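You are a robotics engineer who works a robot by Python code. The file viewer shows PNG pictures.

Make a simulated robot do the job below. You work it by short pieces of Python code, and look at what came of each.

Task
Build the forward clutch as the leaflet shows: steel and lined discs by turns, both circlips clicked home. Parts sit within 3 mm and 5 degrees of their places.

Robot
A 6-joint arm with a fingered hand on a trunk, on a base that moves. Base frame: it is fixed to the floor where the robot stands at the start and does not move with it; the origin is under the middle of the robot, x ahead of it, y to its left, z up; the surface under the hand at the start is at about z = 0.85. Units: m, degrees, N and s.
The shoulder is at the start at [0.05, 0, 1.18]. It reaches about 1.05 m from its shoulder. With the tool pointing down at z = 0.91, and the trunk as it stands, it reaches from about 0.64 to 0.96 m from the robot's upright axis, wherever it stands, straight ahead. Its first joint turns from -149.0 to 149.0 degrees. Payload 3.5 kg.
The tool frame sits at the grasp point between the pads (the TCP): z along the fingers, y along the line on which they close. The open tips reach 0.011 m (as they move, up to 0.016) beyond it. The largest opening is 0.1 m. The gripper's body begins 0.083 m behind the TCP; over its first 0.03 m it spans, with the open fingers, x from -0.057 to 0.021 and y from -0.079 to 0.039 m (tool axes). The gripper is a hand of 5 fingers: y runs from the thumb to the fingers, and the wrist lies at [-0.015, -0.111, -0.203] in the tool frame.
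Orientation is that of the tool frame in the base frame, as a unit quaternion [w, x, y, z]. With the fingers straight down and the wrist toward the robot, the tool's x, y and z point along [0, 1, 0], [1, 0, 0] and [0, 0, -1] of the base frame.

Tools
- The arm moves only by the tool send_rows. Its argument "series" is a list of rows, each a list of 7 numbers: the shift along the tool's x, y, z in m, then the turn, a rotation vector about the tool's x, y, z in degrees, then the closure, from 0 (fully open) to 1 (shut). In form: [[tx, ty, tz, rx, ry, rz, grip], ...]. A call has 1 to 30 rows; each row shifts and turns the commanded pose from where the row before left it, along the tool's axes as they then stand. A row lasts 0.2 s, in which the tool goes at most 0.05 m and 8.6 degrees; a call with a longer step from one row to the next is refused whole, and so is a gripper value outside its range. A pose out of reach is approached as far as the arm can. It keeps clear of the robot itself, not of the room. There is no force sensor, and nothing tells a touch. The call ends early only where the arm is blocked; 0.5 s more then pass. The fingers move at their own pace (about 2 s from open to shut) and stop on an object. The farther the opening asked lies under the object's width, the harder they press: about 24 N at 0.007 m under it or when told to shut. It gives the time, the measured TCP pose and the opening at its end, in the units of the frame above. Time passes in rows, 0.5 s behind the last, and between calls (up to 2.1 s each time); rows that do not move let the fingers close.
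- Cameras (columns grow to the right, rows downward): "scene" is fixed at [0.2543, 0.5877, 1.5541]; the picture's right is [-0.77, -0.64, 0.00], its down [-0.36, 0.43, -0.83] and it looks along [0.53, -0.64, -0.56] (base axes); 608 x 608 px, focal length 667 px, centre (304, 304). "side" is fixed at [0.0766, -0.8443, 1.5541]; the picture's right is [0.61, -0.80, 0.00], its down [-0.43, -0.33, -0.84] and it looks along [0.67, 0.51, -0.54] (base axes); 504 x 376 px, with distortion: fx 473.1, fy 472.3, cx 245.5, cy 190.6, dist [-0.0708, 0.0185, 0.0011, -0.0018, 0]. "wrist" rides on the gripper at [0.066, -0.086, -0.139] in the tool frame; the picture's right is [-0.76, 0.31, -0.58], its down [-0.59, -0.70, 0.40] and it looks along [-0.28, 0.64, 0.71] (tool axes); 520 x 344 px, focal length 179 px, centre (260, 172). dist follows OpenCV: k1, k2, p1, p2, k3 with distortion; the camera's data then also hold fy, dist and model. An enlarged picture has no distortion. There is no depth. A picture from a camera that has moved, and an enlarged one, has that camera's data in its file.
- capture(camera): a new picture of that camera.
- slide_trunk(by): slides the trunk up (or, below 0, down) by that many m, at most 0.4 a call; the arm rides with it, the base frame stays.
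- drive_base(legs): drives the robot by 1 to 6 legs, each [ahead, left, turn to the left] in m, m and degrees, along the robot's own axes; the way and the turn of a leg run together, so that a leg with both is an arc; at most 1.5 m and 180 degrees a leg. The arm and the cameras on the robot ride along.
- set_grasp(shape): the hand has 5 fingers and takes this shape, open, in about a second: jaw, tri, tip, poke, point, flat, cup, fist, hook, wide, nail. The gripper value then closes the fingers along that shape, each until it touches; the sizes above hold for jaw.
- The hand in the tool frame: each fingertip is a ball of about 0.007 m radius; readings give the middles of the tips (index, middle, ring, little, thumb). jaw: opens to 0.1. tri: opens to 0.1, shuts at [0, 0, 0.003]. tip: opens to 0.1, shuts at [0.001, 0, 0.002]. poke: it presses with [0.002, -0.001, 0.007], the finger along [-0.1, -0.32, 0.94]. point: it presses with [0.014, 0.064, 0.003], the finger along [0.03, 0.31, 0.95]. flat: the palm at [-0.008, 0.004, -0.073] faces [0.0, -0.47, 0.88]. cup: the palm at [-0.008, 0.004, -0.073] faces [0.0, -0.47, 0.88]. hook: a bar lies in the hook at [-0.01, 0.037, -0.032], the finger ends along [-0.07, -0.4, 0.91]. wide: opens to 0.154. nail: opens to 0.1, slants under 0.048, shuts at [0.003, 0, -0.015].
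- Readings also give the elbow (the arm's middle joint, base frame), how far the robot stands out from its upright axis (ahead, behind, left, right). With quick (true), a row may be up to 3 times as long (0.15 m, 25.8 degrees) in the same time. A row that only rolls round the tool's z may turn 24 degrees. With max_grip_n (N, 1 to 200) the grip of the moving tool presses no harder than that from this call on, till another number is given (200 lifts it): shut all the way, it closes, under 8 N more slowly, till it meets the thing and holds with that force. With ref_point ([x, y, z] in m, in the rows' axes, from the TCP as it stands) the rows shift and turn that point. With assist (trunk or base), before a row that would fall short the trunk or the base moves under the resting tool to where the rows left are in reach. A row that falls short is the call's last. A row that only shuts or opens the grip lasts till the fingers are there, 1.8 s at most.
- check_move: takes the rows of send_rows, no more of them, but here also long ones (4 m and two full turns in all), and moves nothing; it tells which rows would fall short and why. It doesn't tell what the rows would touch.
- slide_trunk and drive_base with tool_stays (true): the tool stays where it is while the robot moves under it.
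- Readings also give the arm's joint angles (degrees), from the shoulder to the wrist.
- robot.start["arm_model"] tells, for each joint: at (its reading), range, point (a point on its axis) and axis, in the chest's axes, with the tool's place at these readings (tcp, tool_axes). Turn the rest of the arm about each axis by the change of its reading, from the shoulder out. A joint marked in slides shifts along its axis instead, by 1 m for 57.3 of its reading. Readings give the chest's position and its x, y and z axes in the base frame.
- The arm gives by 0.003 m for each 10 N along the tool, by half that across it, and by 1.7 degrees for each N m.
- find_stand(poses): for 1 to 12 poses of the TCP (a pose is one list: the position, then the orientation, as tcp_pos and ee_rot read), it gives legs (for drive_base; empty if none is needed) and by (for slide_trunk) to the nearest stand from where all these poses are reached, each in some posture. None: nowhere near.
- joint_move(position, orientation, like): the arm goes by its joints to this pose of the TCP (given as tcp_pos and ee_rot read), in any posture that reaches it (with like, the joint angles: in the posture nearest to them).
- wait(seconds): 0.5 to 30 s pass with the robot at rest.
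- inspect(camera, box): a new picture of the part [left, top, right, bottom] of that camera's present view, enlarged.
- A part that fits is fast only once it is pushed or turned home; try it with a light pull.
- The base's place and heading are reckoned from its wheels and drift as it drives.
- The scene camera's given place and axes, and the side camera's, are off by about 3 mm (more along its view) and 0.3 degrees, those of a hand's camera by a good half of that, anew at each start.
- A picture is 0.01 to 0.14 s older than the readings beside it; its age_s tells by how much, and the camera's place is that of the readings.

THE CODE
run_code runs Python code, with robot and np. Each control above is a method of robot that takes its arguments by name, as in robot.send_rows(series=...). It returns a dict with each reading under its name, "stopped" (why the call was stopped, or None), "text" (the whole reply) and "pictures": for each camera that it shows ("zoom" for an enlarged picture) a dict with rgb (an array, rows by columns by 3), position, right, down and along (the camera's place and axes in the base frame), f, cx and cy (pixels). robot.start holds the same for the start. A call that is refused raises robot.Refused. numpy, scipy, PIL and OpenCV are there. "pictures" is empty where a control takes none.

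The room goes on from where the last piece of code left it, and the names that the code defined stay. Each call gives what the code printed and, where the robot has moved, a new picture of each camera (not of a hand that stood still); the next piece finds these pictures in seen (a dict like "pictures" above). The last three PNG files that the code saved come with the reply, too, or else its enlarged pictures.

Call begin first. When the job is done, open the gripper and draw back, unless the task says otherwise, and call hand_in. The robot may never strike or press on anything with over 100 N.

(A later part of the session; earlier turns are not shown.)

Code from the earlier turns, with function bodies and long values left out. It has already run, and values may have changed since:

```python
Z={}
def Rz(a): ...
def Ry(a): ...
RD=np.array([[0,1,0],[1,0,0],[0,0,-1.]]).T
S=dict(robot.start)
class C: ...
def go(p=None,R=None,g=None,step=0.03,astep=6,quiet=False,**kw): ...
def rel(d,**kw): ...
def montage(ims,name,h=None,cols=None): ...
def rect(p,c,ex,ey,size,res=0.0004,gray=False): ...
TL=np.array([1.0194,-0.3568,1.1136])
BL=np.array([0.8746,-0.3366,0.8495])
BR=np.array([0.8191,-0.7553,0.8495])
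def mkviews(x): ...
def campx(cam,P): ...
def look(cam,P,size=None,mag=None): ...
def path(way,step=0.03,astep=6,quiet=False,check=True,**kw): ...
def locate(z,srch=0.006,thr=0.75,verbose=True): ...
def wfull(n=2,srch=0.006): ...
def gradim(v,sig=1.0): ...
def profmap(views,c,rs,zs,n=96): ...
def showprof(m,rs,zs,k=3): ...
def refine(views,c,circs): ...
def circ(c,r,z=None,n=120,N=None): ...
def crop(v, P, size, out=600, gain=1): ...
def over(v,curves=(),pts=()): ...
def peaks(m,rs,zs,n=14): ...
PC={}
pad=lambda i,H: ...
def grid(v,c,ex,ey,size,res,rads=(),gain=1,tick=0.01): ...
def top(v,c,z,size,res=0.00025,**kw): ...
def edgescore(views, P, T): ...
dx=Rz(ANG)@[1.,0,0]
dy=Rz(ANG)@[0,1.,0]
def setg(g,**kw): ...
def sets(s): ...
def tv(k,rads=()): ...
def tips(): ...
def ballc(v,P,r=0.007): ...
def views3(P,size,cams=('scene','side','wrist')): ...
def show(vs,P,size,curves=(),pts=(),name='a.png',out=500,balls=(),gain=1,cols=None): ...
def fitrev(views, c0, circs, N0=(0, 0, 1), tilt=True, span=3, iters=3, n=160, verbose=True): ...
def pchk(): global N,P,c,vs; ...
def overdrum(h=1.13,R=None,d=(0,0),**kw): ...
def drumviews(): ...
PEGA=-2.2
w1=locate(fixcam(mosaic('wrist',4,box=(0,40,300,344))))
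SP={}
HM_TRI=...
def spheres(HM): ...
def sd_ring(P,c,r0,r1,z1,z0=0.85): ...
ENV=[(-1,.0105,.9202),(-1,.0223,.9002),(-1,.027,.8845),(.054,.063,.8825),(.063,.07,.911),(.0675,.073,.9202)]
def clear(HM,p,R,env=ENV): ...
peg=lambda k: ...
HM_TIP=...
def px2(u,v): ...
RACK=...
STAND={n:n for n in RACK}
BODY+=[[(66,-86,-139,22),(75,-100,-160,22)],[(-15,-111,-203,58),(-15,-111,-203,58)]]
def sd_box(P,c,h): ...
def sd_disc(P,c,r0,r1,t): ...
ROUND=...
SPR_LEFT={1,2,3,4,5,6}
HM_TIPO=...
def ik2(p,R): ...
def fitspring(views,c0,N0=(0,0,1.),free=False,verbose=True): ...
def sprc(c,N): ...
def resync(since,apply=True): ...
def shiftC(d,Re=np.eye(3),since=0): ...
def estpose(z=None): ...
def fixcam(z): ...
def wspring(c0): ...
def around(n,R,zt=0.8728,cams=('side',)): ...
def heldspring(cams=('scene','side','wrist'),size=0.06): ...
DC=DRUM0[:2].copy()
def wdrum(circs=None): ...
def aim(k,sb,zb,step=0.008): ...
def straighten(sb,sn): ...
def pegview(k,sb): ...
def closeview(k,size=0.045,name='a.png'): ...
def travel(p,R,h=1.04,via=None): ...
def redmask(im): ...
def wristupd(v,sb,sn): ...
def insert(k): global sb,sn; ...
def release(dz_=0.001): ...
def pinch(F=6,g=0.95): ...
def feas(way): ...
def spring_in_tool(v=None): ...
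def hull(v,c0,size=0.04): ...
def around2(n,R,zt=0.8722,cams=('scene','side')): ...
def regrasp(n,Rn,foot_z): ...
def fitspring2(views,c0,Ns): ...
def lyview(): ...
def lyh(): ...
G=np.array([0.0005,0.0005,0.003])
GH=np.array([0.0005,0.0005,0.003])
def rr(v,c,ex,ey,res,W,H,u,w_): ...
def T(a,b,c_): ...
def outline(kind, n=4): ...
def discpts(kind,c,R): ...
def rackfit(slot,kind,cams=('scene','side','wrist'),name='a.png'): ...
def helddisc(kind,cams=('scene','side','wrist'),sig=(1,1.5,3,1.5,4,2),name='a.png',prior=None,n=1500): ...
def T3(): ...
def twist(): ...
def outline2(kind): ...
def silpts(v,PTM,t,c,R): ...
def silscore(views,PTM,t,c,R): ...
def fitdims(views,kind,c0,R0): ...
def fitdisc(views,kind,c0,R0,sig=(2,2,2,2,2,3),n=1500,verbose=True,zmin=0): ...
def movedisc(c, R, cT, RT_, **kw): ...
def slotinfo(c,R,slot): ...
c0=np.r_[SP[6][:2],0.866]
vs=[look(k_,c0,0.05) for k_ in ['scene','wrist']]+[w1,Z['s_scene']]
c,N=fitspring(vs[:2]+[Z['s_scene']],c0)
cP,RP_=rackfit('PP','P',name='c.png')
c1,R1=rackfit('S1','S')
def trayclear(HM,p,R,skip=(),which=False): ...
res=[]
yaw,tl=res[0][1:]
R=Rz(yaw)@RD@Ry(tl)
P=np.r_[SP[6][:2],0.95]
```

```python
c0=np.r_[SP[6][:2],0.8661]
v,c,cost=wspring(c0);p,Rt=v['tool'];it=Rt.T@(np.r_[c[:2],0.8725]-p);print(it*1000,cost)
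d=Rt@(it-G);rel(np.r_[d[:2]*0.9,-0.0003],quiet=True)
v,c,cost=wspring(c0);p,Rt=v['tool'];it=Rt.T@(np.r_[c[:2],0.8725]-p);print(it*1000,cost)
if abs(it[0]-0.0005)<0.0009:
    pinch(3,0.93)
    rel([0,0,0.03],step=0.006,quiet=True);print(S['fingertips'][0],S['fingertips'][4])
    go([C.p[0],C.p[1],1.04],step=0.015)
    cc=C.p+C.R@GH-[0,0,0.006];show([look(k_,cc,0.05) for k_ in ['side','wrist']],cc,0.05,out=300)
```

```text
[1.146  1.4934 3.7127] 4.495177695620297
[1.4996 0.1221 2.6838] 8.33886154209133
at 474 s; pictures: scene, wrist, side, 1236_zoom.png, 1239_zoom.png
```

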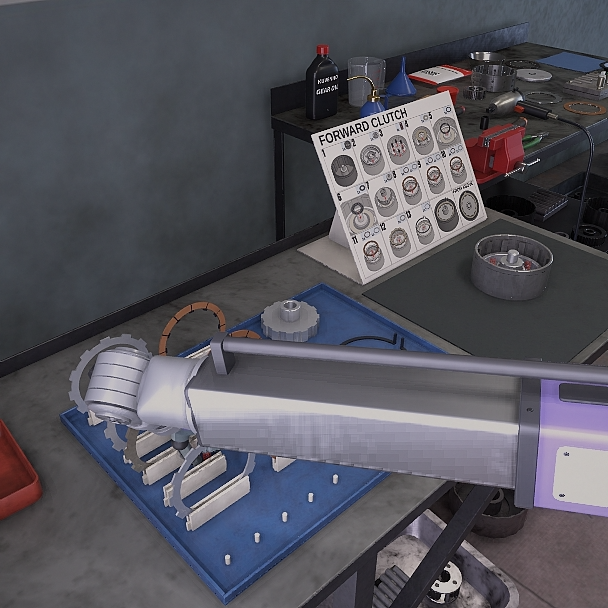

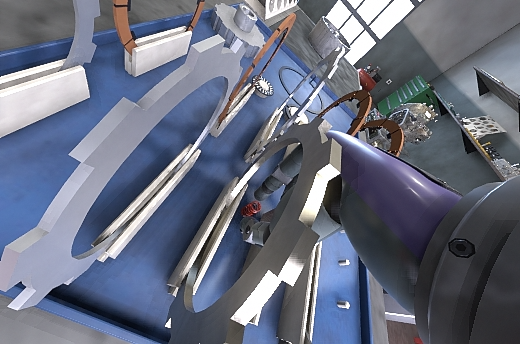

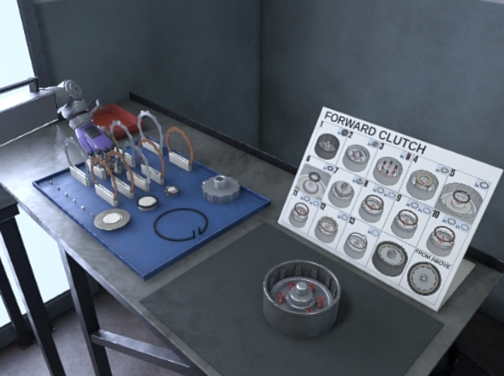

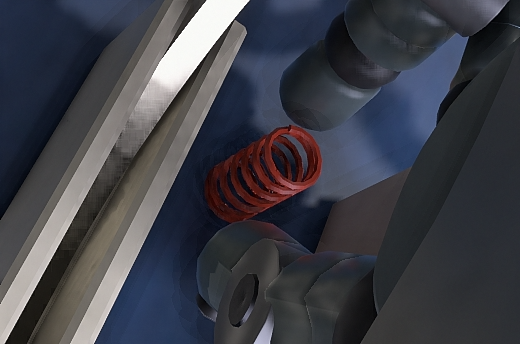

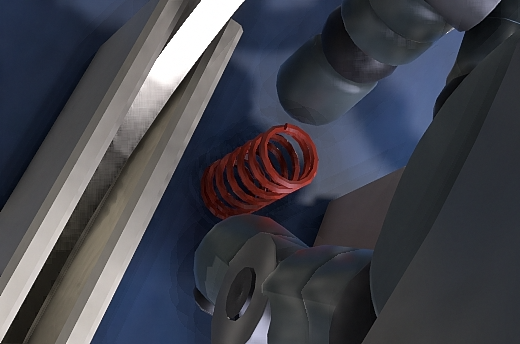

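```python
rel(C.R@[0.0009,0,0],quiet=True)
v,c,cost=wspring(c0);p,Rt=v['tool'];it=Rt.T@(np.r_[c[:2],0.8725]-p);print(it*1000,cost)
if abs(it[0]-0.0005)<0.0009:
    pinch(3,0.93)
    rel([0,0,0.03],step=0.006,quiet=True);print(S['fingertips'][0],S['fingertips'][4])
    go([C.p[0],C.p[1],1.04],step=0.015)
cc=C.p+C.R@GH-[0,0,0.006];show([look(k_,cc,0.05) for k_ in ['side','wrist']],cc,0.05,out=300)
```

```text
[-0.2426  0.3244  2.469 ] 9.129730324358059
pinch [0.0012 0.0103 0.0027] [ 0.0002 -0.0113  0.0027] 0.0068
[0.0012, 0.0103, 0.0027] [-0.0004, -0.0105, 0.0028]
t 480.3 p [0.7671 0.1755 1.0429] err mm [1.8 0.5 2.9] rot err [-0.18  0.02 -0.08] gap 0.0094 q [-22.2, 94.9, 0.0, 16.1, -35.5, -108.5, 112.0]
at 480 s; pictures: scene, wrist, side, a.png
```

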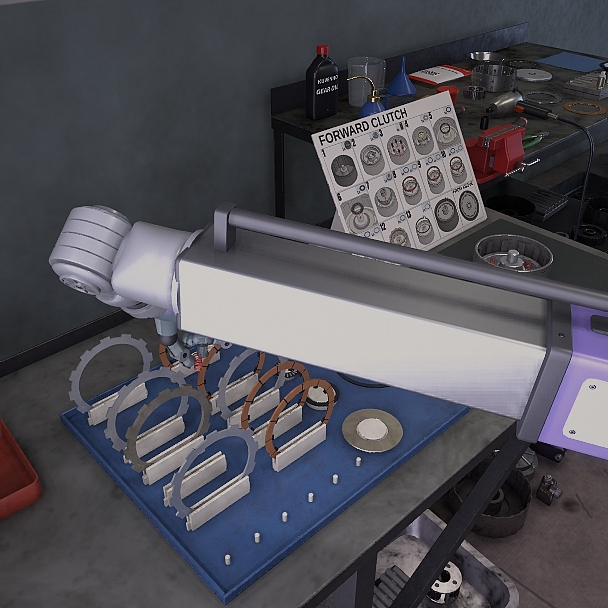

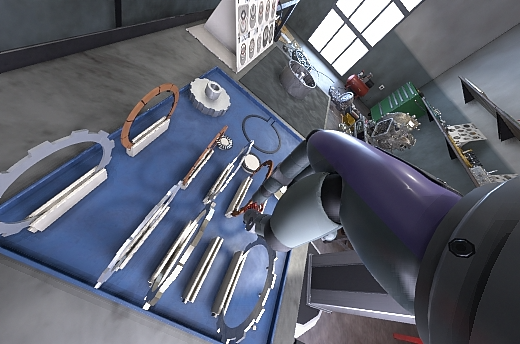

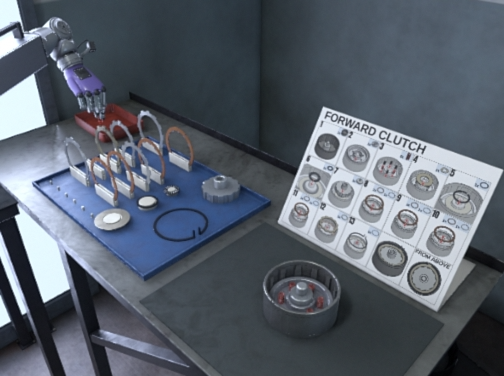

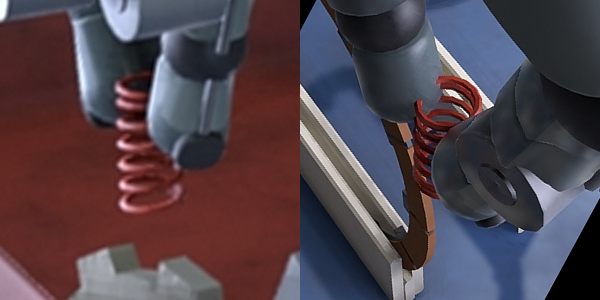

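```python
SPR_LEFT.discard(6)
MATP=np.array([0.70,-0.37]);R=Rz(-30)@RD@Ry(3)
travel(np.r_[MATP,0.893]-R@GH,R)
sb,sn=spring_in_tool();print(sb,sn,C.R@sn)
v=wfull(2);p,Rt=v['tool'];fz=(p+Rt@sb)[2];print(fz)
if (C.R@sn)[2]>0.98: regrasp(6,Rz(-30)@RD@Ry(-14),fz)
resync(330)
```

```text
locate n 13 res 0.24 tool-cmd mm [-0.33 -0.02  2.13] deg [-0.23 -0.03 -0.12]
spring n 3 top [ 0.6991 -0.3725  0.8992] bot [ 0.7001 -0.3716  0.8789] tilt 3.9 cost 69.2 
[-0.0015  0.0016  0.0191] [-0.015  -0.0201 -0.9997] [-0.051  -0.0482  0.9975]
locate n 13 res 0.29 tool-cmd mm [-0.34 -0.02  2.19] deg [-0.22 -0.01 -0.13]
0.8789778486091646
spring n 2 top [ 0.6997 -0.3713  0.8749] bot [ 0.699  -0.3716  0.8546] tilt 2.3 cost 24.5 
spring - pinch mm [-0.6471  1.5487] dz 1.164163328814194 cost 3.5
in tool mm [0.8339 0.1779 2.9428] cost 4.3 [0.0002, 0.0172, 0.0038] [0.0005, -0.0189, 0.0034]
resync n 62 [ 0.46 -0.14  0.49 -0.06 -0.14 -0.11] rms mm 0.87
at 497 s; pictures: scene, wrist, side, b.png, a.png
```

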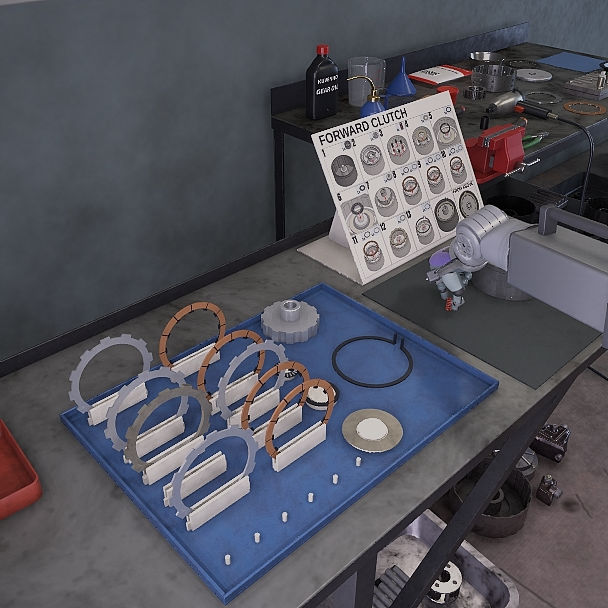

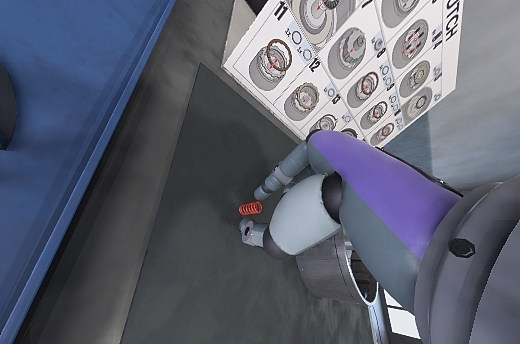

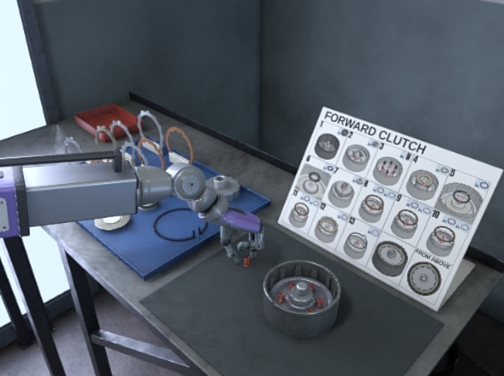

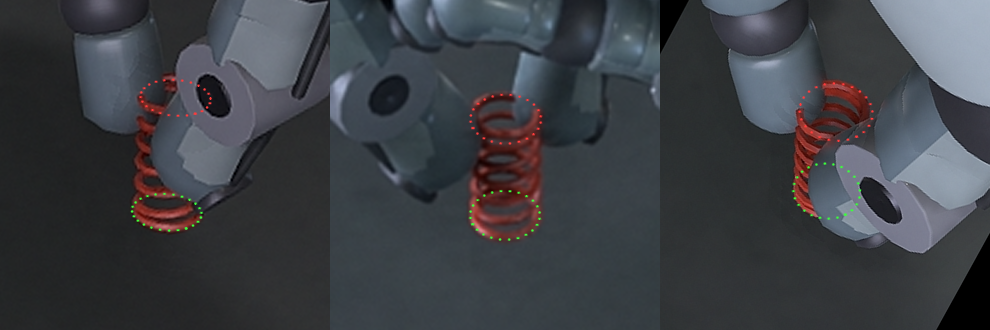

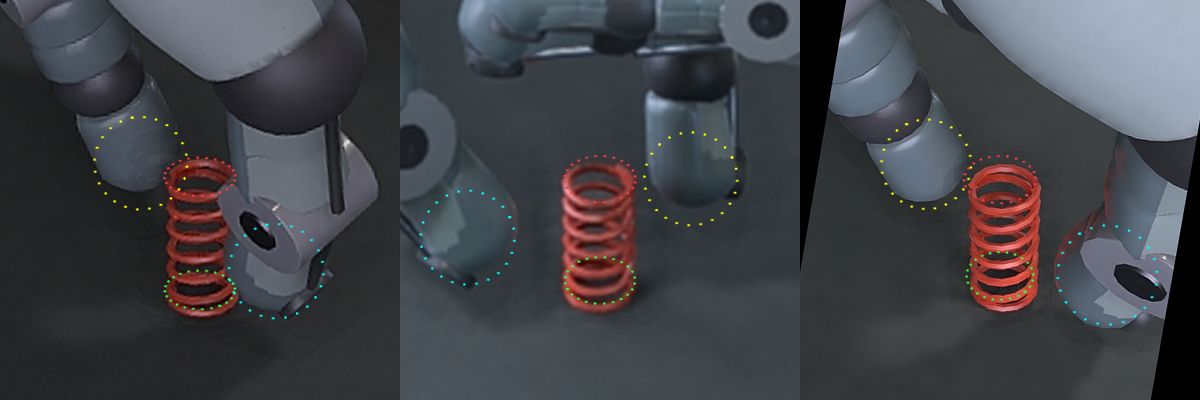

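```python
rel([0,0,-0.0008],quiet=True)
pinch(3,0.93)
rel([0,0,0.025],step=0.006,quiet=True);print(S['fingertips'][0],S['fingertips'][4])
sb,sn=spring_in_tool();print(sb,sn,C.R@sn)
k=3;R=Rz(PEGA+60*k+88)@RD@Ry(-14);print(ik2(np.r_[peg(k),0.887]-R@GH,R))
travel(np.r_[peg(k),0.95]-R@GH,R,h=0.96)
insert(k)
```

```text
pinch [0.0012 0.0136 0.0033] [ 0.0001 -0.0104  0.0016] 0.0179
[0.0012, 0.0136, 0.0033] [0.0001, -0.0104, 0.0016]
locate n 9 res 0.26 tool-cmd mm [-0.69  0.44  1.96] deg [-0.33 -0.16 -0.23]
spring n 3 top [ 0.6988 -0.3718  0.901 ] bot [ 0.6987 -0.3711  0.8807] tilt 2.1 cost 51.2 
[0.0034 0.0012 0.0191] [-0.2709  0.0319 -0.9621] [ 0.0101 -0.0409  0.9991]
([35, 83, 0, 16, -39, -77, 62], 0.0)
foot [ 0.6181 -0.5323  0.9342] to go mm [  2.9413   0.1943 -54.7382] tool-cmd [-1.8317  0.5187  0.5141]
upd [-0.1   0.39 -0.09  0.12 -0.19] to go [-0.11 -0.12 -3.8 ] [0.0012, 0.0136, 0.0033] [0.0012, -0.0103, 0.0033]
upd [-0.06  0.42 -0.02  0.08 -0.2 ] to go [ 0.05  0.87 -0.71] [0.0012, 0.0136, 0.0033] [0.0012, -0.0103, 0.0033]
model foot-peg mm [-0.1221 -0.5347  2.0559] [0.0012, 0.0136, 0.0033] [0.0012, -0.0103, 0.0033]
at 508 s; pictures: scene, wrist, side, b.png, a.png
```

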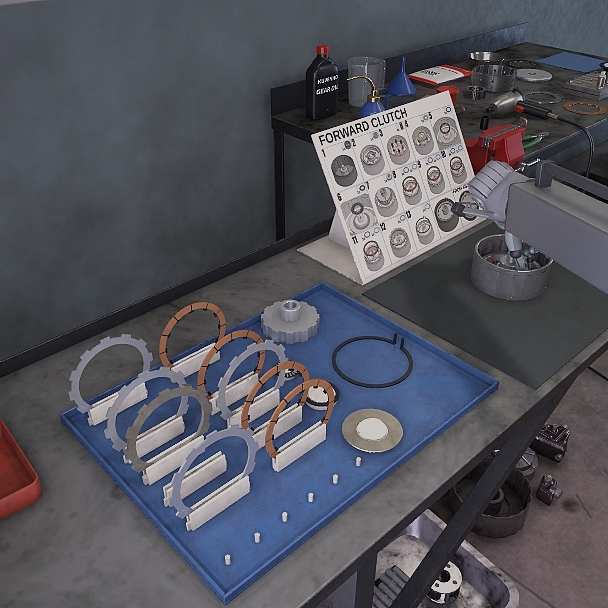

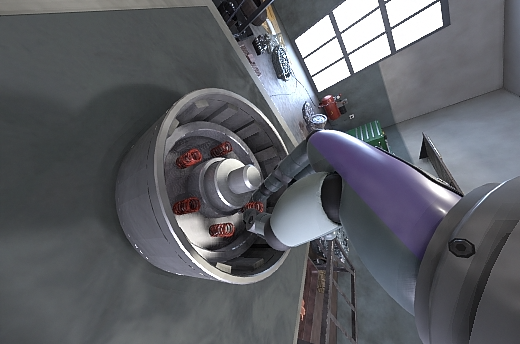

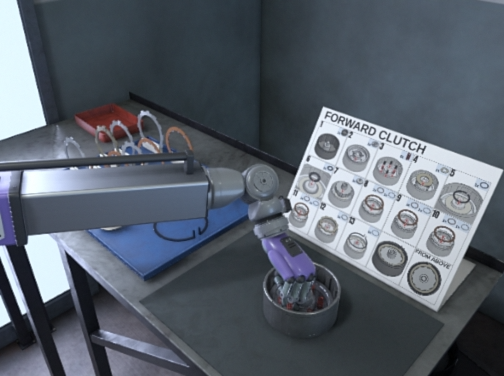

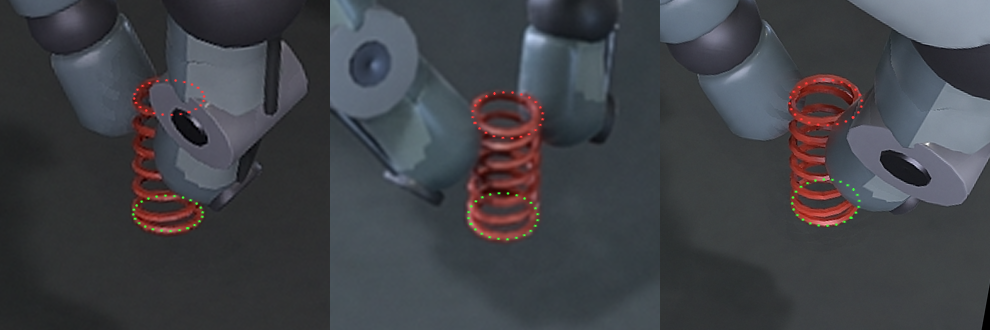

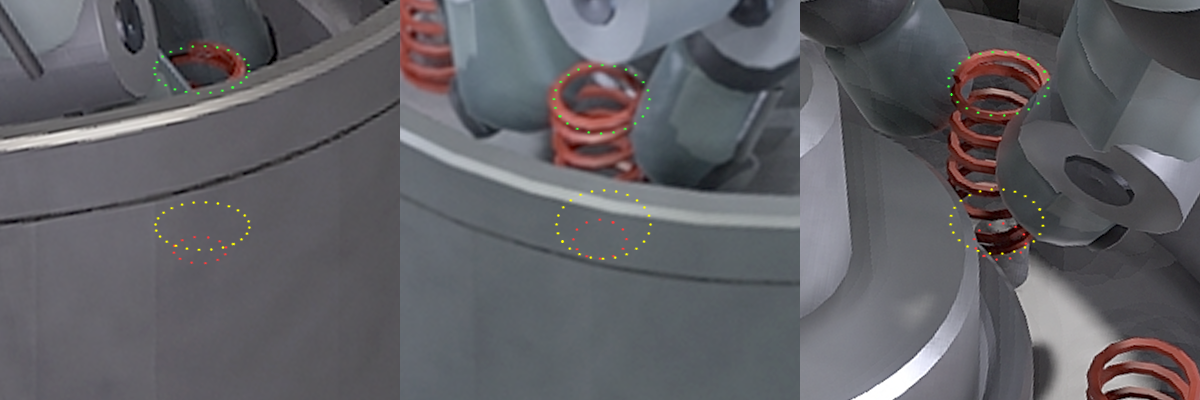

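```python
rel([0,0,-0.0072],step=0.002)
closeview(k,name='b.png')
p,R=estpose();print(clear(HM_TIP,p,R))
setg(0.78,max_grip_n=6)
closeview(k)
```

```text
t 508.6 p [ 0.625  -0.5304  0.8901] err mm [ 0.2 -0.2  3.6] rot err [-0.18 -0.37 -0.18] gap 0.016 q [33.7, 82.8, 0.0, 15.6, -41.9, -77.5, 63.2] 
model foot-peg mm [ 0.4137 -0.3928 -4.2607] [0.0012, 0.0136, 0.0033] [0.0012, -0.0103, 0.0033]
2.8124535715206704
model foot-peg mm [ 0.4116 -0.4082 -4.2782] [0.0001, 0.0203, 0.0036] [0.0002, -0.0187, 0.0029]
at 510 s; pictures: scene, wrist, side, b.png, a.png
```

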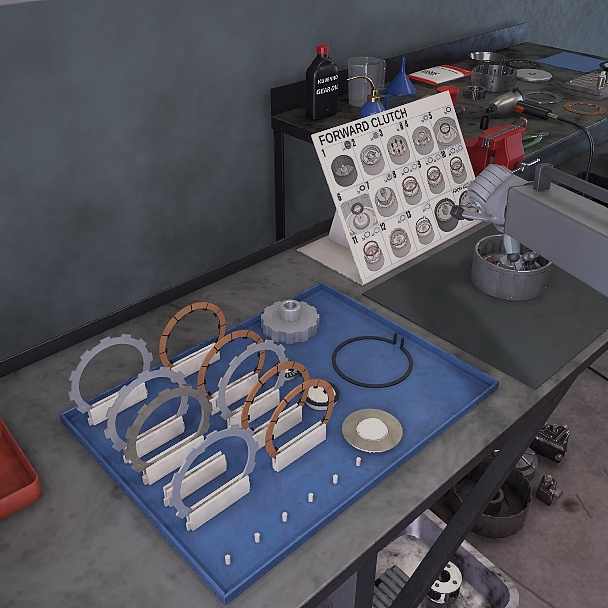

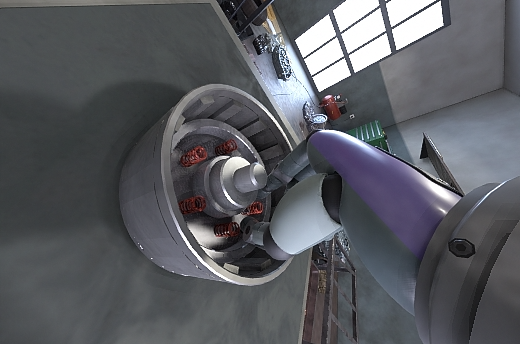

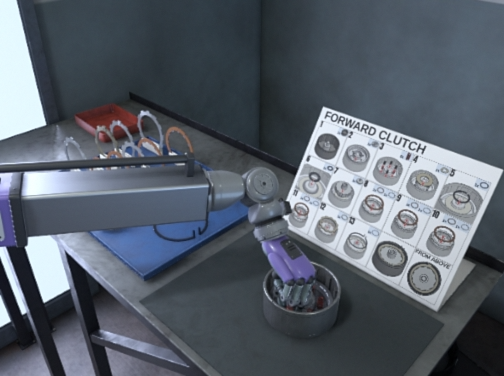

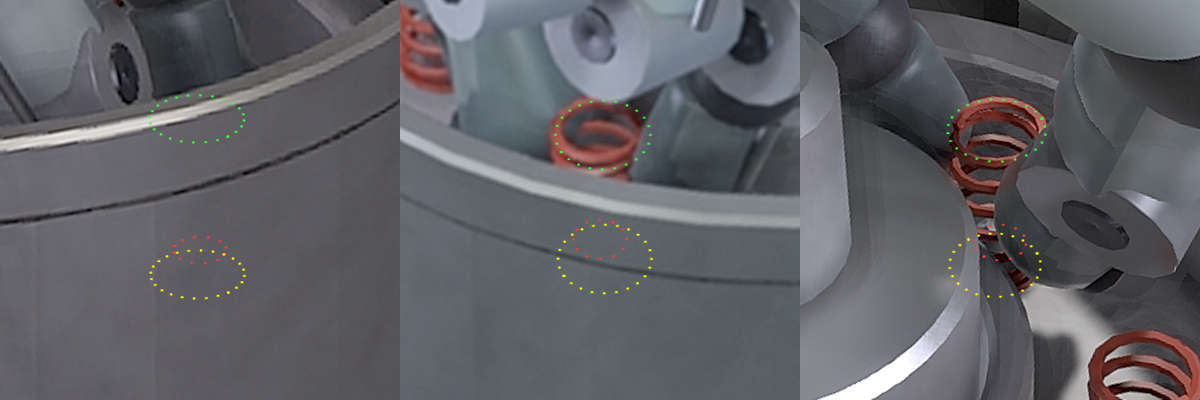

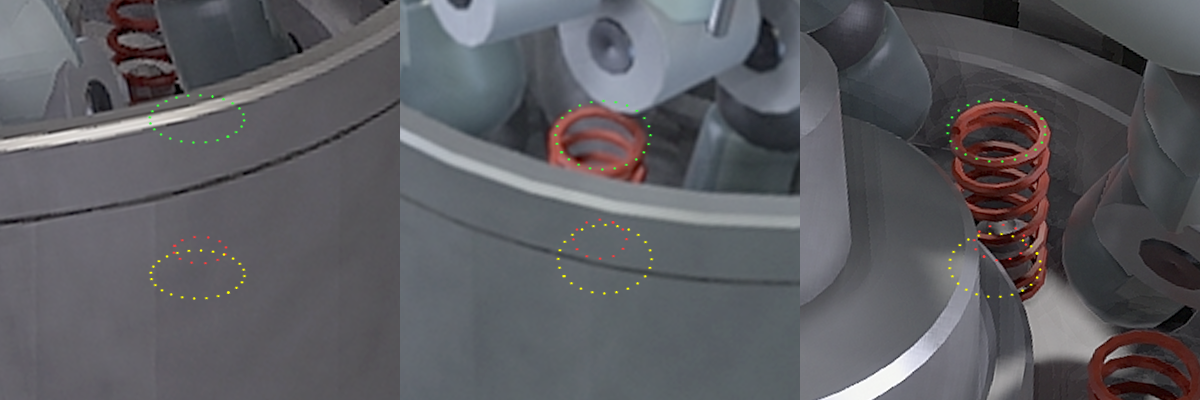

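```python
rel([0,0,0.03],step=0.005)
rel([0,0,0.04])
overdrum()
r=drumviews()
```

```text
t 511.6 p [ 0.6228 -0.5296  0.9186] err mm [-2.   0.6  2.1] rot err [-0.18 -0.37 -0.18] gap 0.0211 q [33.7, 85.1, 0.0, 15.4, -41.5, -79.2, 61.6] 
t 512.4 p [ 0.6238 -0.5298  0.96  ] err mm [-1.   0.4  3.5] rot err [-0.18 -0.37 -0.18] gap 0.0211 q [33.7, 88.2, 0.0, 15.3, -41.2, -81.5, 59.5] 
t 515.3 p [ 0.646  -0.6148  0.977 ] err mm [-0.6  0.4  1.5] rot err [-0.38 -0.19 -0.33] gap 0.0211 q [47.0, 91.6, 0.0, 18.1, 0.6, -68.3, -1.8] 
locate n 8 res 0.18 tool-cmd mm [-1.17 -0.46  1.21] deg [-0.18 -0.19 -0.24]
at 515 s; pictures: scene, wrist, side, 1361_zoom.png, 1362_zoom.png, 1363_zoom.png
```

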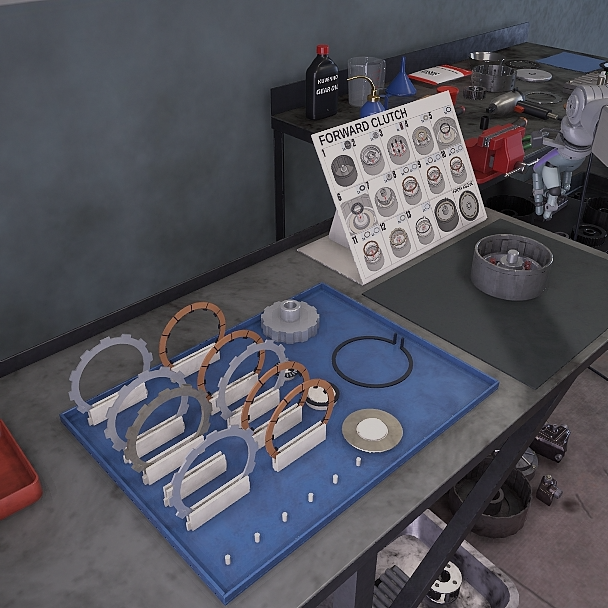

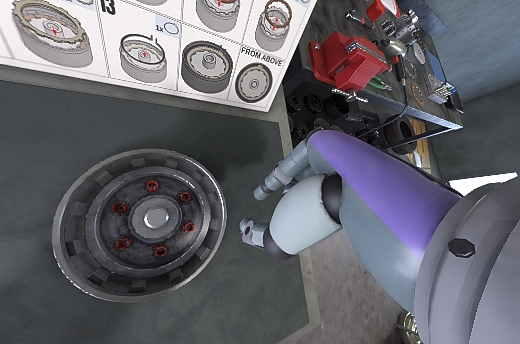

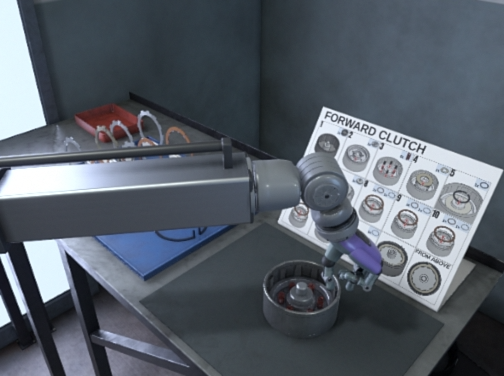

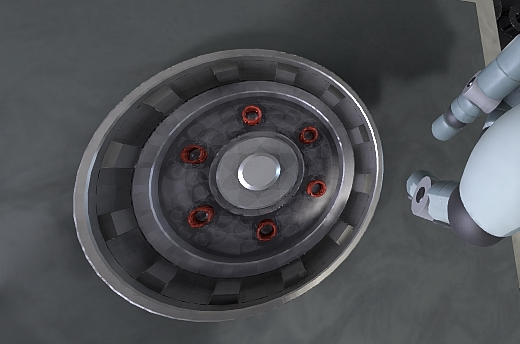

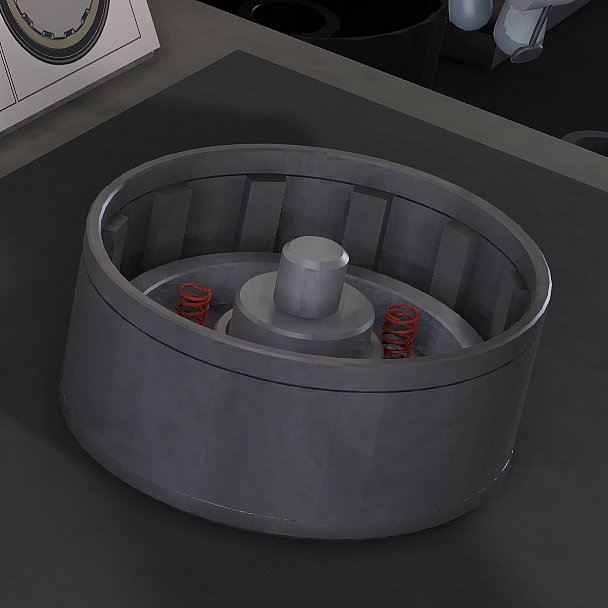

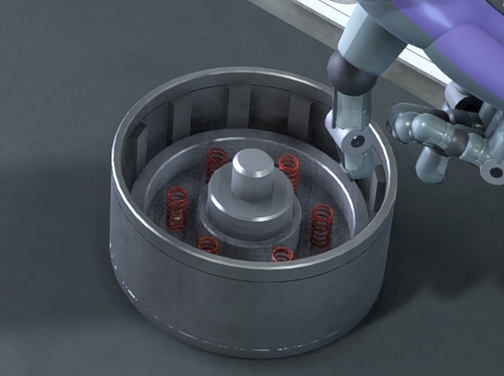

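```python
print(HM_TRI); print(HM_TIP); print(PC); print(ROUND); print(ENV); print(BODY)
cur=[circ(np.r_[peg(k)[:2],0.8885],0.0042) for k in range(6)]
show(r,np.r_[DC[:2],0.889],0.11,curves=cur,out=500)
```

```text
[[(10, 27, -80, 9), (9.5, 20, -37, 8), (9, 14, -13, 7.5), (8.5, 11, 3, 7)], [(-15, 28, -80, 9), (-12, 36, -33, 8), (-10, 21, -8, 7.5), (-9, 11, 3.5, 7)], [(-35, 22, -82, 9), (-30, 24, -36, 8), (-26, -2, -40, 7.5), (-23.5, -17, -41, 7)], [(-52, 12, -88, 9), (-45, 18, -46, 8), (-38, -2, -48, 7.5), (-33.5, -16, -49, 7)], [(0, -28, -100, 15), (0, -35, -70, 16), (0, -36, -49, 11), (0, -25, -17, 10), (0, -12.5, 2.7, 7)]]
[[(10, 27, -80, 9), (5, 23, -36, 8), (2, 16.5, -13, 7.5), (0.5, 14, 3, 7)], [(-15, 28, -80, 9), (-12, 31, -31.6, 8), (-10, 3, -33, 7.5), (-9, -12, -32, 7)], [(-35, 22, -82, 9), (-30, 24, -36, 8), (-26, -2, -40, 7.5), (-23.5, -17, -41, 7)], [(-52, 12, -88, 9), (-45, 18, -46, 8), (-38, -2, -48, 7.5), (-33.5, -16, -49, 7)], [(0, -28, -100, 15), (0, -35, -70, 16), (0, -37, -49, 11), (0, -27, -17, 10), (0, -14, 2.7, 7)]]
{'hub': array([ 0.8872, -0.1408]), 'piston': array([ 0.744 , -0.1514]), 'retainer': array([ 0.6218, -0.0129]), 'circlip': array([ 0.7259, -0.026 ]), 'bearing': array([ 0.8072, -0.0341]), 'bigclip': array([ 0.719, -0.155])}
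{'hub': [(-1, 0.0515, 0.878), (-1, 0.018, 0.902)], 'retainer': [(-1, 0.0435, 0.868)], 'circlip': [(-1, 0.0295, 0.868)], 'bearing': [(-1, 0.021, 0.868)], 'bigclip': [(0.059, 0.067, 0.858)]}
[(-1, 0.0105, 0.9202), (-1, 0.0223, 0.9002), (-1, 0.027, 0.8845), (0.054, 0.063, 0.8825), (0.063, 0.07, 0.911), (0.0675, 0.073, 0.9202)]
[[(10, 27, -80, 11), (8, -20, -108, 17)], [(-15, 28, -80, 11), (-15, -20, -108, 20)], [(-35, 22, -82, 11), (-33, -20, -108, 18)], [(-52, 12, -88, 11), (-42, -25, -110, 17)], [(np.float64(22.0), np.float64(-55.0), np.float64(-128.0), 11), (np.float64(22.0), np.float64(-85.0), np.float64(-168.0), 11)], [(np.float64(17.042939940024233), np.float64(-40.2), np.float64(-139.1), 11), (np.float64(17.042939940024233), np.float64(-70.2), np.float64(-179.1), 11)], [(np.float64(3.5000000000000036), np.float64(-29.365648047980617), np.float64(-147.22576396401453), 11), (np.float64(3.5000000000000036), np.float64(-59.36564804798061), np.float64(-187.22576396401453), 11)], [(np.float64(-14.999999999999998), np.float64(-25.4), np.float64(-150.2), 11), (np.float64(-14.999999999999998), np.float64(-55.4), np.float64(-190.2), 11)], [(np.float64(-33.49999999999999), np.float64(-29.365648047980613), np.float64(-147.22576396401453), 11), (np.float64(-33.49999999999999), np.float64(-59.36564804798061), np.float64(-187.22576396401453), 11)], [(np.float64(-47.04293994002423), np.float64(-40.2), np.float64(-139.1), 11), (np.float64(-47.04293994002423), np.float64(-70.2), np.float64(-179.1), 11)], [(np.float64(-52.0), np.float64(-54.99999999999999), np.float64(-128.0), 11), (np.float64(-52.0), np.float64(-85.0), np.float64(-168.0), 11)], [(np.float64(-47.042939940024226), np.float64(-69.80000000000001), np.float64(-116.9), 11), (np.float64(-47.042939940024226), np.float64(-99.80000000000001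), np.float64(-156.9), 11)], [(np.float64(-33.500000000000014), np.float64(-80.63435195201937), np.float64(-108.77423603598547), 11), (np.float64(-33.500000000000014), np.float64(-110.63435195201937), np.float64(-148.77423603598547), 11)], [(np.float64(-15.000000000000007), np.float64(-84.6), np.float64(-105.8), 11), (np.float64(-15.000000000000007), np.float64(-114.6), np.float64(-145.8), 11)], [(np.float64(3.5000000000000036), np.float64(-80.63435195201939), np.float64(-108.77423603598547), 11), (np.float64(3.5000000000000036), np.float64(-110.63435195201939), np.float64(-148.77423603598547), 11)], [(np.float64(17.04293994002422), np.float64(-69.80000000000001), np.float64(-116.89999999999999), 11), (np.float64(17.04293994002422), np.float64(-99.80000000000001), np.float64(-156.89999999999998), 11)], [(68, -91, -146, 17), (72, -99, -155, 17)], [(-15, -111, -203, 58), (-15, -111, -203, 58)], [(70, -95, -150, 8), (20, -90, -170, 8)]]
at 515 s; pictures: a.png
```

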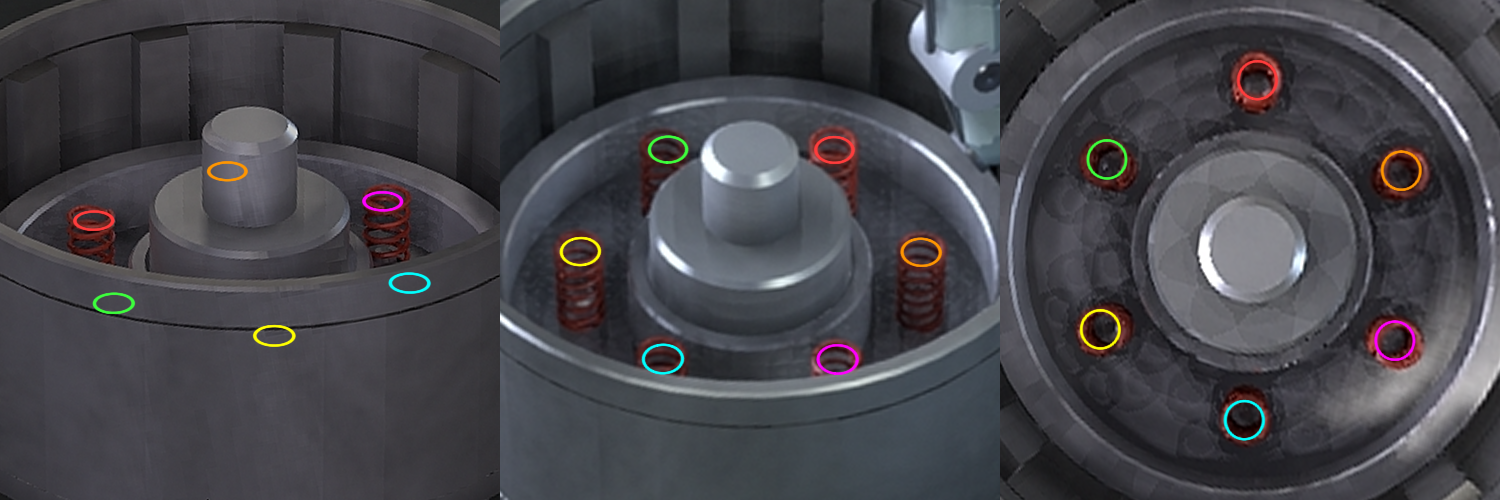

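```python
print(TL,BL,BR)
ex=(BR-BL)/np.linalg.norm(BR-BL);ey=(BL-TL)/np.linalg.norm(BL-TL)
W_=np.linalg.norm(BR-BL);H_=np.linalg.norm(BL-TL);print(W_,H_)
def cell(i,j): return TL+ex*W_*(j+0.5)/5+ey*H_*(0.13+(i+0.5)*0.29)
ims=[]
for (i,j) in [(0,3),(0,4),(1,0),(1,1),(1,2),(1,3)]:
    v=look('scene',cell(i,j),0.12)
    ims.append(rect(v,cell(i,j),ex,ey,(0.095,0.1),0.0002)[0])
montage(ims,'a.png',cols=3)
```

```text
[ 1.0194 -0.3568  1.1136] [ 0.8746 -0.3366  0.8495] [ 0.8191 -0.7553  0.8495]
0.42236233260081324 0.3018673384120911
at 515 s; pictures: a.png
```

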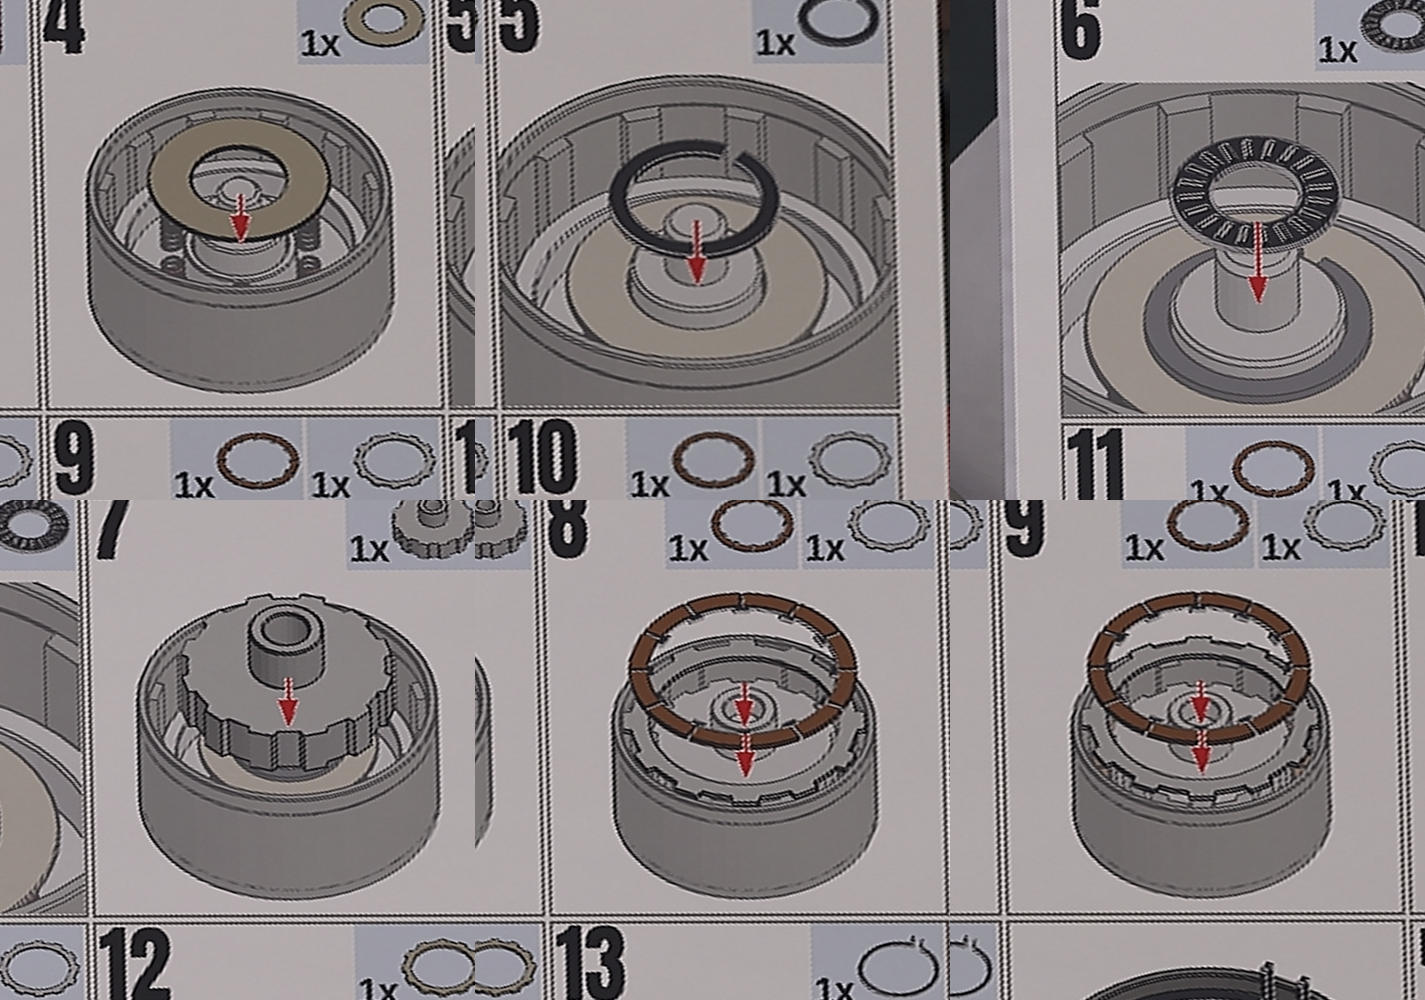

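```python
go([C.p[0],C.p[1],1.04],quiet=True)
print(sets('tri')*1000)
for g in (0.05,0.1,0.15,0.2,0.4,0.5,0.6): print(g,np.round(setg(g,max_grip_n=200)[[0,1,4]].ravel()*1000,1),S['finger_gap'])
setg(0)
HM_WO=[[(10,27,-80,9),(9,45,-42,8),(7,53,-17,7.5),(6,56,0,7)],[(-15,28,-80,9),(-13,52,-40,8),(-12,56,-14,7.5),(-11,57,4,7)],HM_TRI[2],HM_TRI[3],[(0,-28,-100,15),(0,-42,-70,16),(0,-52,-49,11),(0,-58,-17,10),(0,-58,3,7)]]
for yaw in (-30,-50,-70,-90,-110):
    R=Rz(yaw)@RD
    print(yaw,ik2(np.r_[PC['retainer'],0.867],R),trayclear(HM_WO,np.r_[PC['retainer'],0.867],R,skip=('retainer',),which=True),ik2(np.r_[DC,0.90],R))
v=look('scene',np.r_[PC['retainer'],0.866],0.22)
montage([top(v,PC['retainer'],0.864,0.2,res=0.0003,rads=(0.0435,0.058,0.067))],'a.png')
```

```text
[[  7.9  54.5   0.1]
 [ -9.   51.9   4.7]
 [-24.4 -17.5 -40.2]
 [-32.8 -16.1 -49.4]
 [ -0.4 -57.5   2.6]]
0.05 [  8.9  52.2   1.   -9.7  51.1   4.   -0.3 -48.4   4. ] 0.095
0.1 [  8.9  52.2   1.   -9.7  51.1   4.    0.2 -52.3   3. ] 0.0944
0.15 [  9.2  47.5   2.8  -9.2  46.    4.2   0.4 -45.9   4.3] 0.083
0.2 [  9.2  47.5   2.8  -9.2  48.    3.4  -0.3 -48.6   3.3] 0.0808
0.4 [  8.7  36.8   3.6  -8.6  37.7   4.1   0.  -38.3   2.8] 0.0605
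0.5 [  9.   32.    4.2  -9.1  31.7   2.9  -0.3 -34.6   2.8] 0.0512
0.6 [  9.3  27.    4.1  -9.5  27.2   2.4  -0.3 -27.6   2.6] 0.0404
-30 ([-4, 77, 0, 0, -27, -48, 47], 0.0) ('floor', 2.0) ([44, 84, 0, 13, 11, -48, -19], 0.0)
-50 ([-7, 77, 0, 1, -36, -61, 70], 0.0) ('floor', 2.0) ([41, 84, 0, 13, -7, -47, 12], 0.0)
-70 ([-9, 78, 0, 3, -38, -74, 89], 0.0) ('floor', 2.0) ([38, 84, 0, 13, -23, -54, 41], 0.0)
-90 ([-10, 79, 0, 6, -36, -87, 105], 0.0) ('floor', 2.0) ([35, 84, 0, 14, -33, -65, 64], 0.0)
-110 ([-9, 80, 0, 8, -32, -98, 120], 0.0) ('floor', 2.0) ([34, 84, 0, 16, -37, -77, 82], 0.0)
at 526 s; pictures: scene, wrist, side, a.png
```

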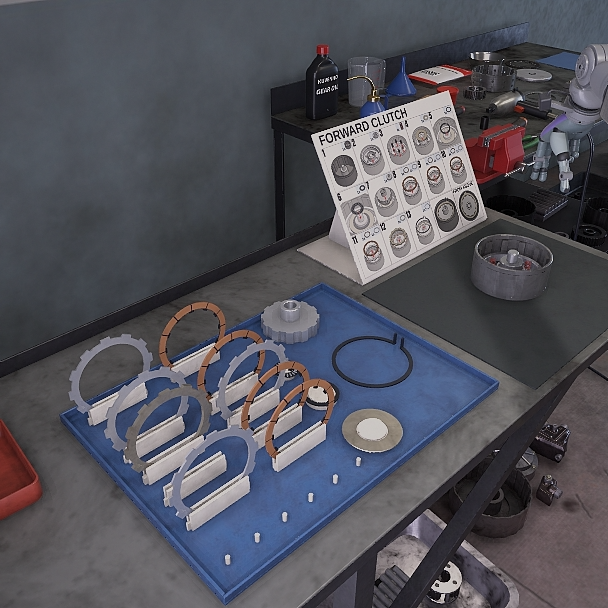

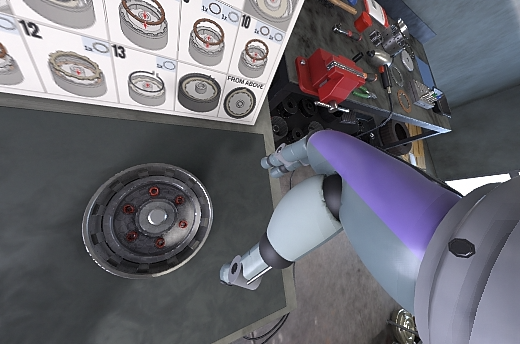

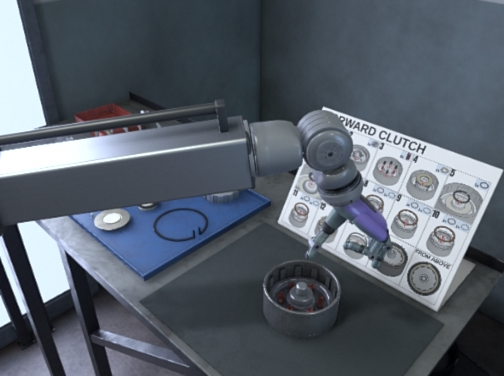

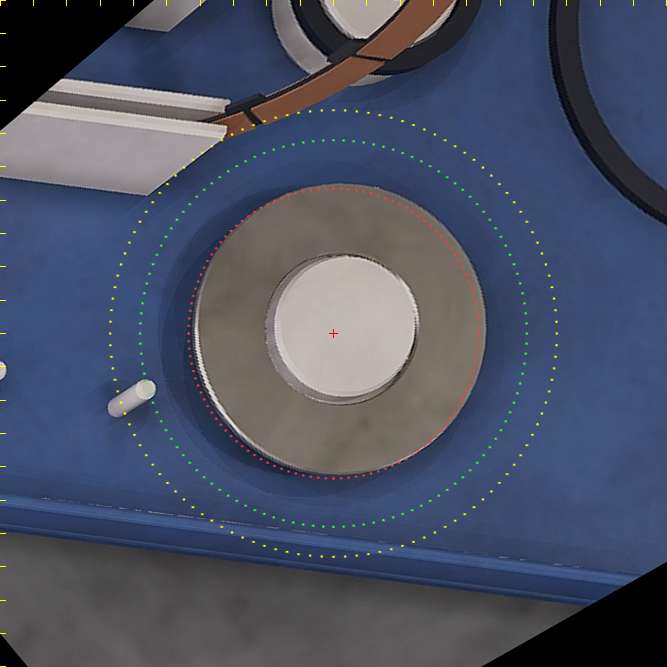

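```python
RR=Rz(-45)@RD
t0=S['t']
travel(np.r_[PC['retainer'],0.92],RR)
resync(t0,apply=False)
RET=[(0.0435,0),(0.023,0)]
vs=views3(np.r_[PC['retainer'],0.867],0.13)
c,N=fitrev(vs[:2],np.r_[PC['retainer'],0.867],RET,tilt=False)
c2,N=fitrev(vs,np.r_[PC['retainer'],0.867],RET,tilt=False)
print(estpose()[0])
show(vs,c,0.14,[circ(c,0.0435),circ(c,0.023)],balls=tips()[[0,1,4]])
```

```text
resync n 3 [ 2.04  0.5   1.17 -0.18 -0.15 -0.31] rms mm 0.67
fit c [ 0.6217 -0.0129  0.8668] N [0. 0. 1.] tilt deg 0.0 score [0.262 0.262 0.262 0.262 0.262]
fit c [ 0.6219 -0.0131  0.8666] N [0. 0. 1.] tilt deg 0.0 score [0.261 0.261 0.261 0.261 0.261]
[ 0.6237 -0.0126  0.9206]
at 532 s; pictures: scene, wrist, side, a.png
```

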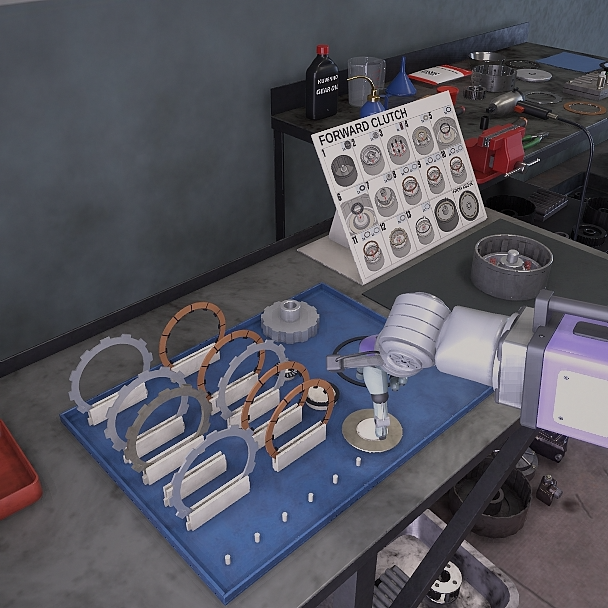

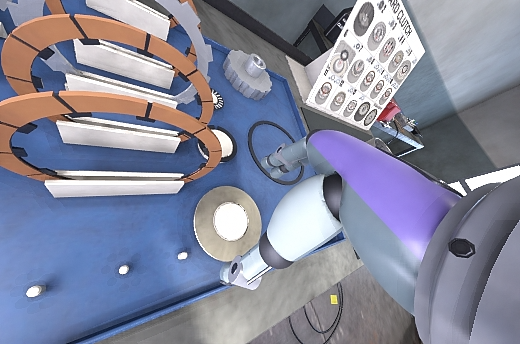

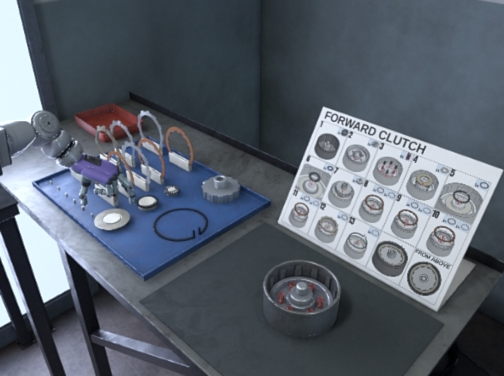

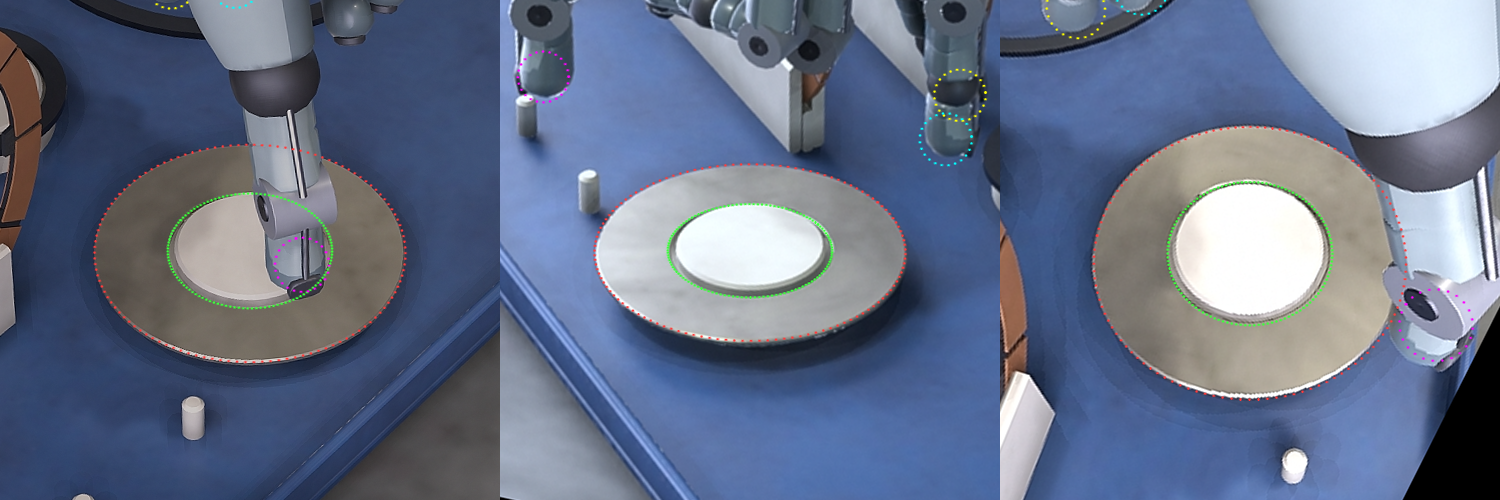

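```python
resync(t0)
cR=c.copy()
go(np.r_[cR[:2],0.885],RR,step=0.01,quiet=True)
go(np.r_[cR[:2],0.868],RR,step=0.005)
p,Rt=estpose();print(p)
vs=views3(cR,0.13)
show(vs,cR,0.14,[circ(cR,0.0435)],balls=(p+np.array(S['fingertips'])@Rt.T)[[0,1,4]])
```

```text
resync n 3 [ 2.04  0.5   1.17 -0.18 -0.15 -0.31] rms mm 0.67
t 534.4 p [ 0.6212 -0.0136  0.8696] err mm [-0.5 -0.7  1.6] rot err [ 0.17  0.19 -0.08] gap 0.0999 q [-6.4, 77.5, 0.0, 0.9, -33.8, -57.5, 65.0] 
[ 0.6215 -0.0132  0.8682]
at 534 s; pictures: scene, wrist, side, a.png
```

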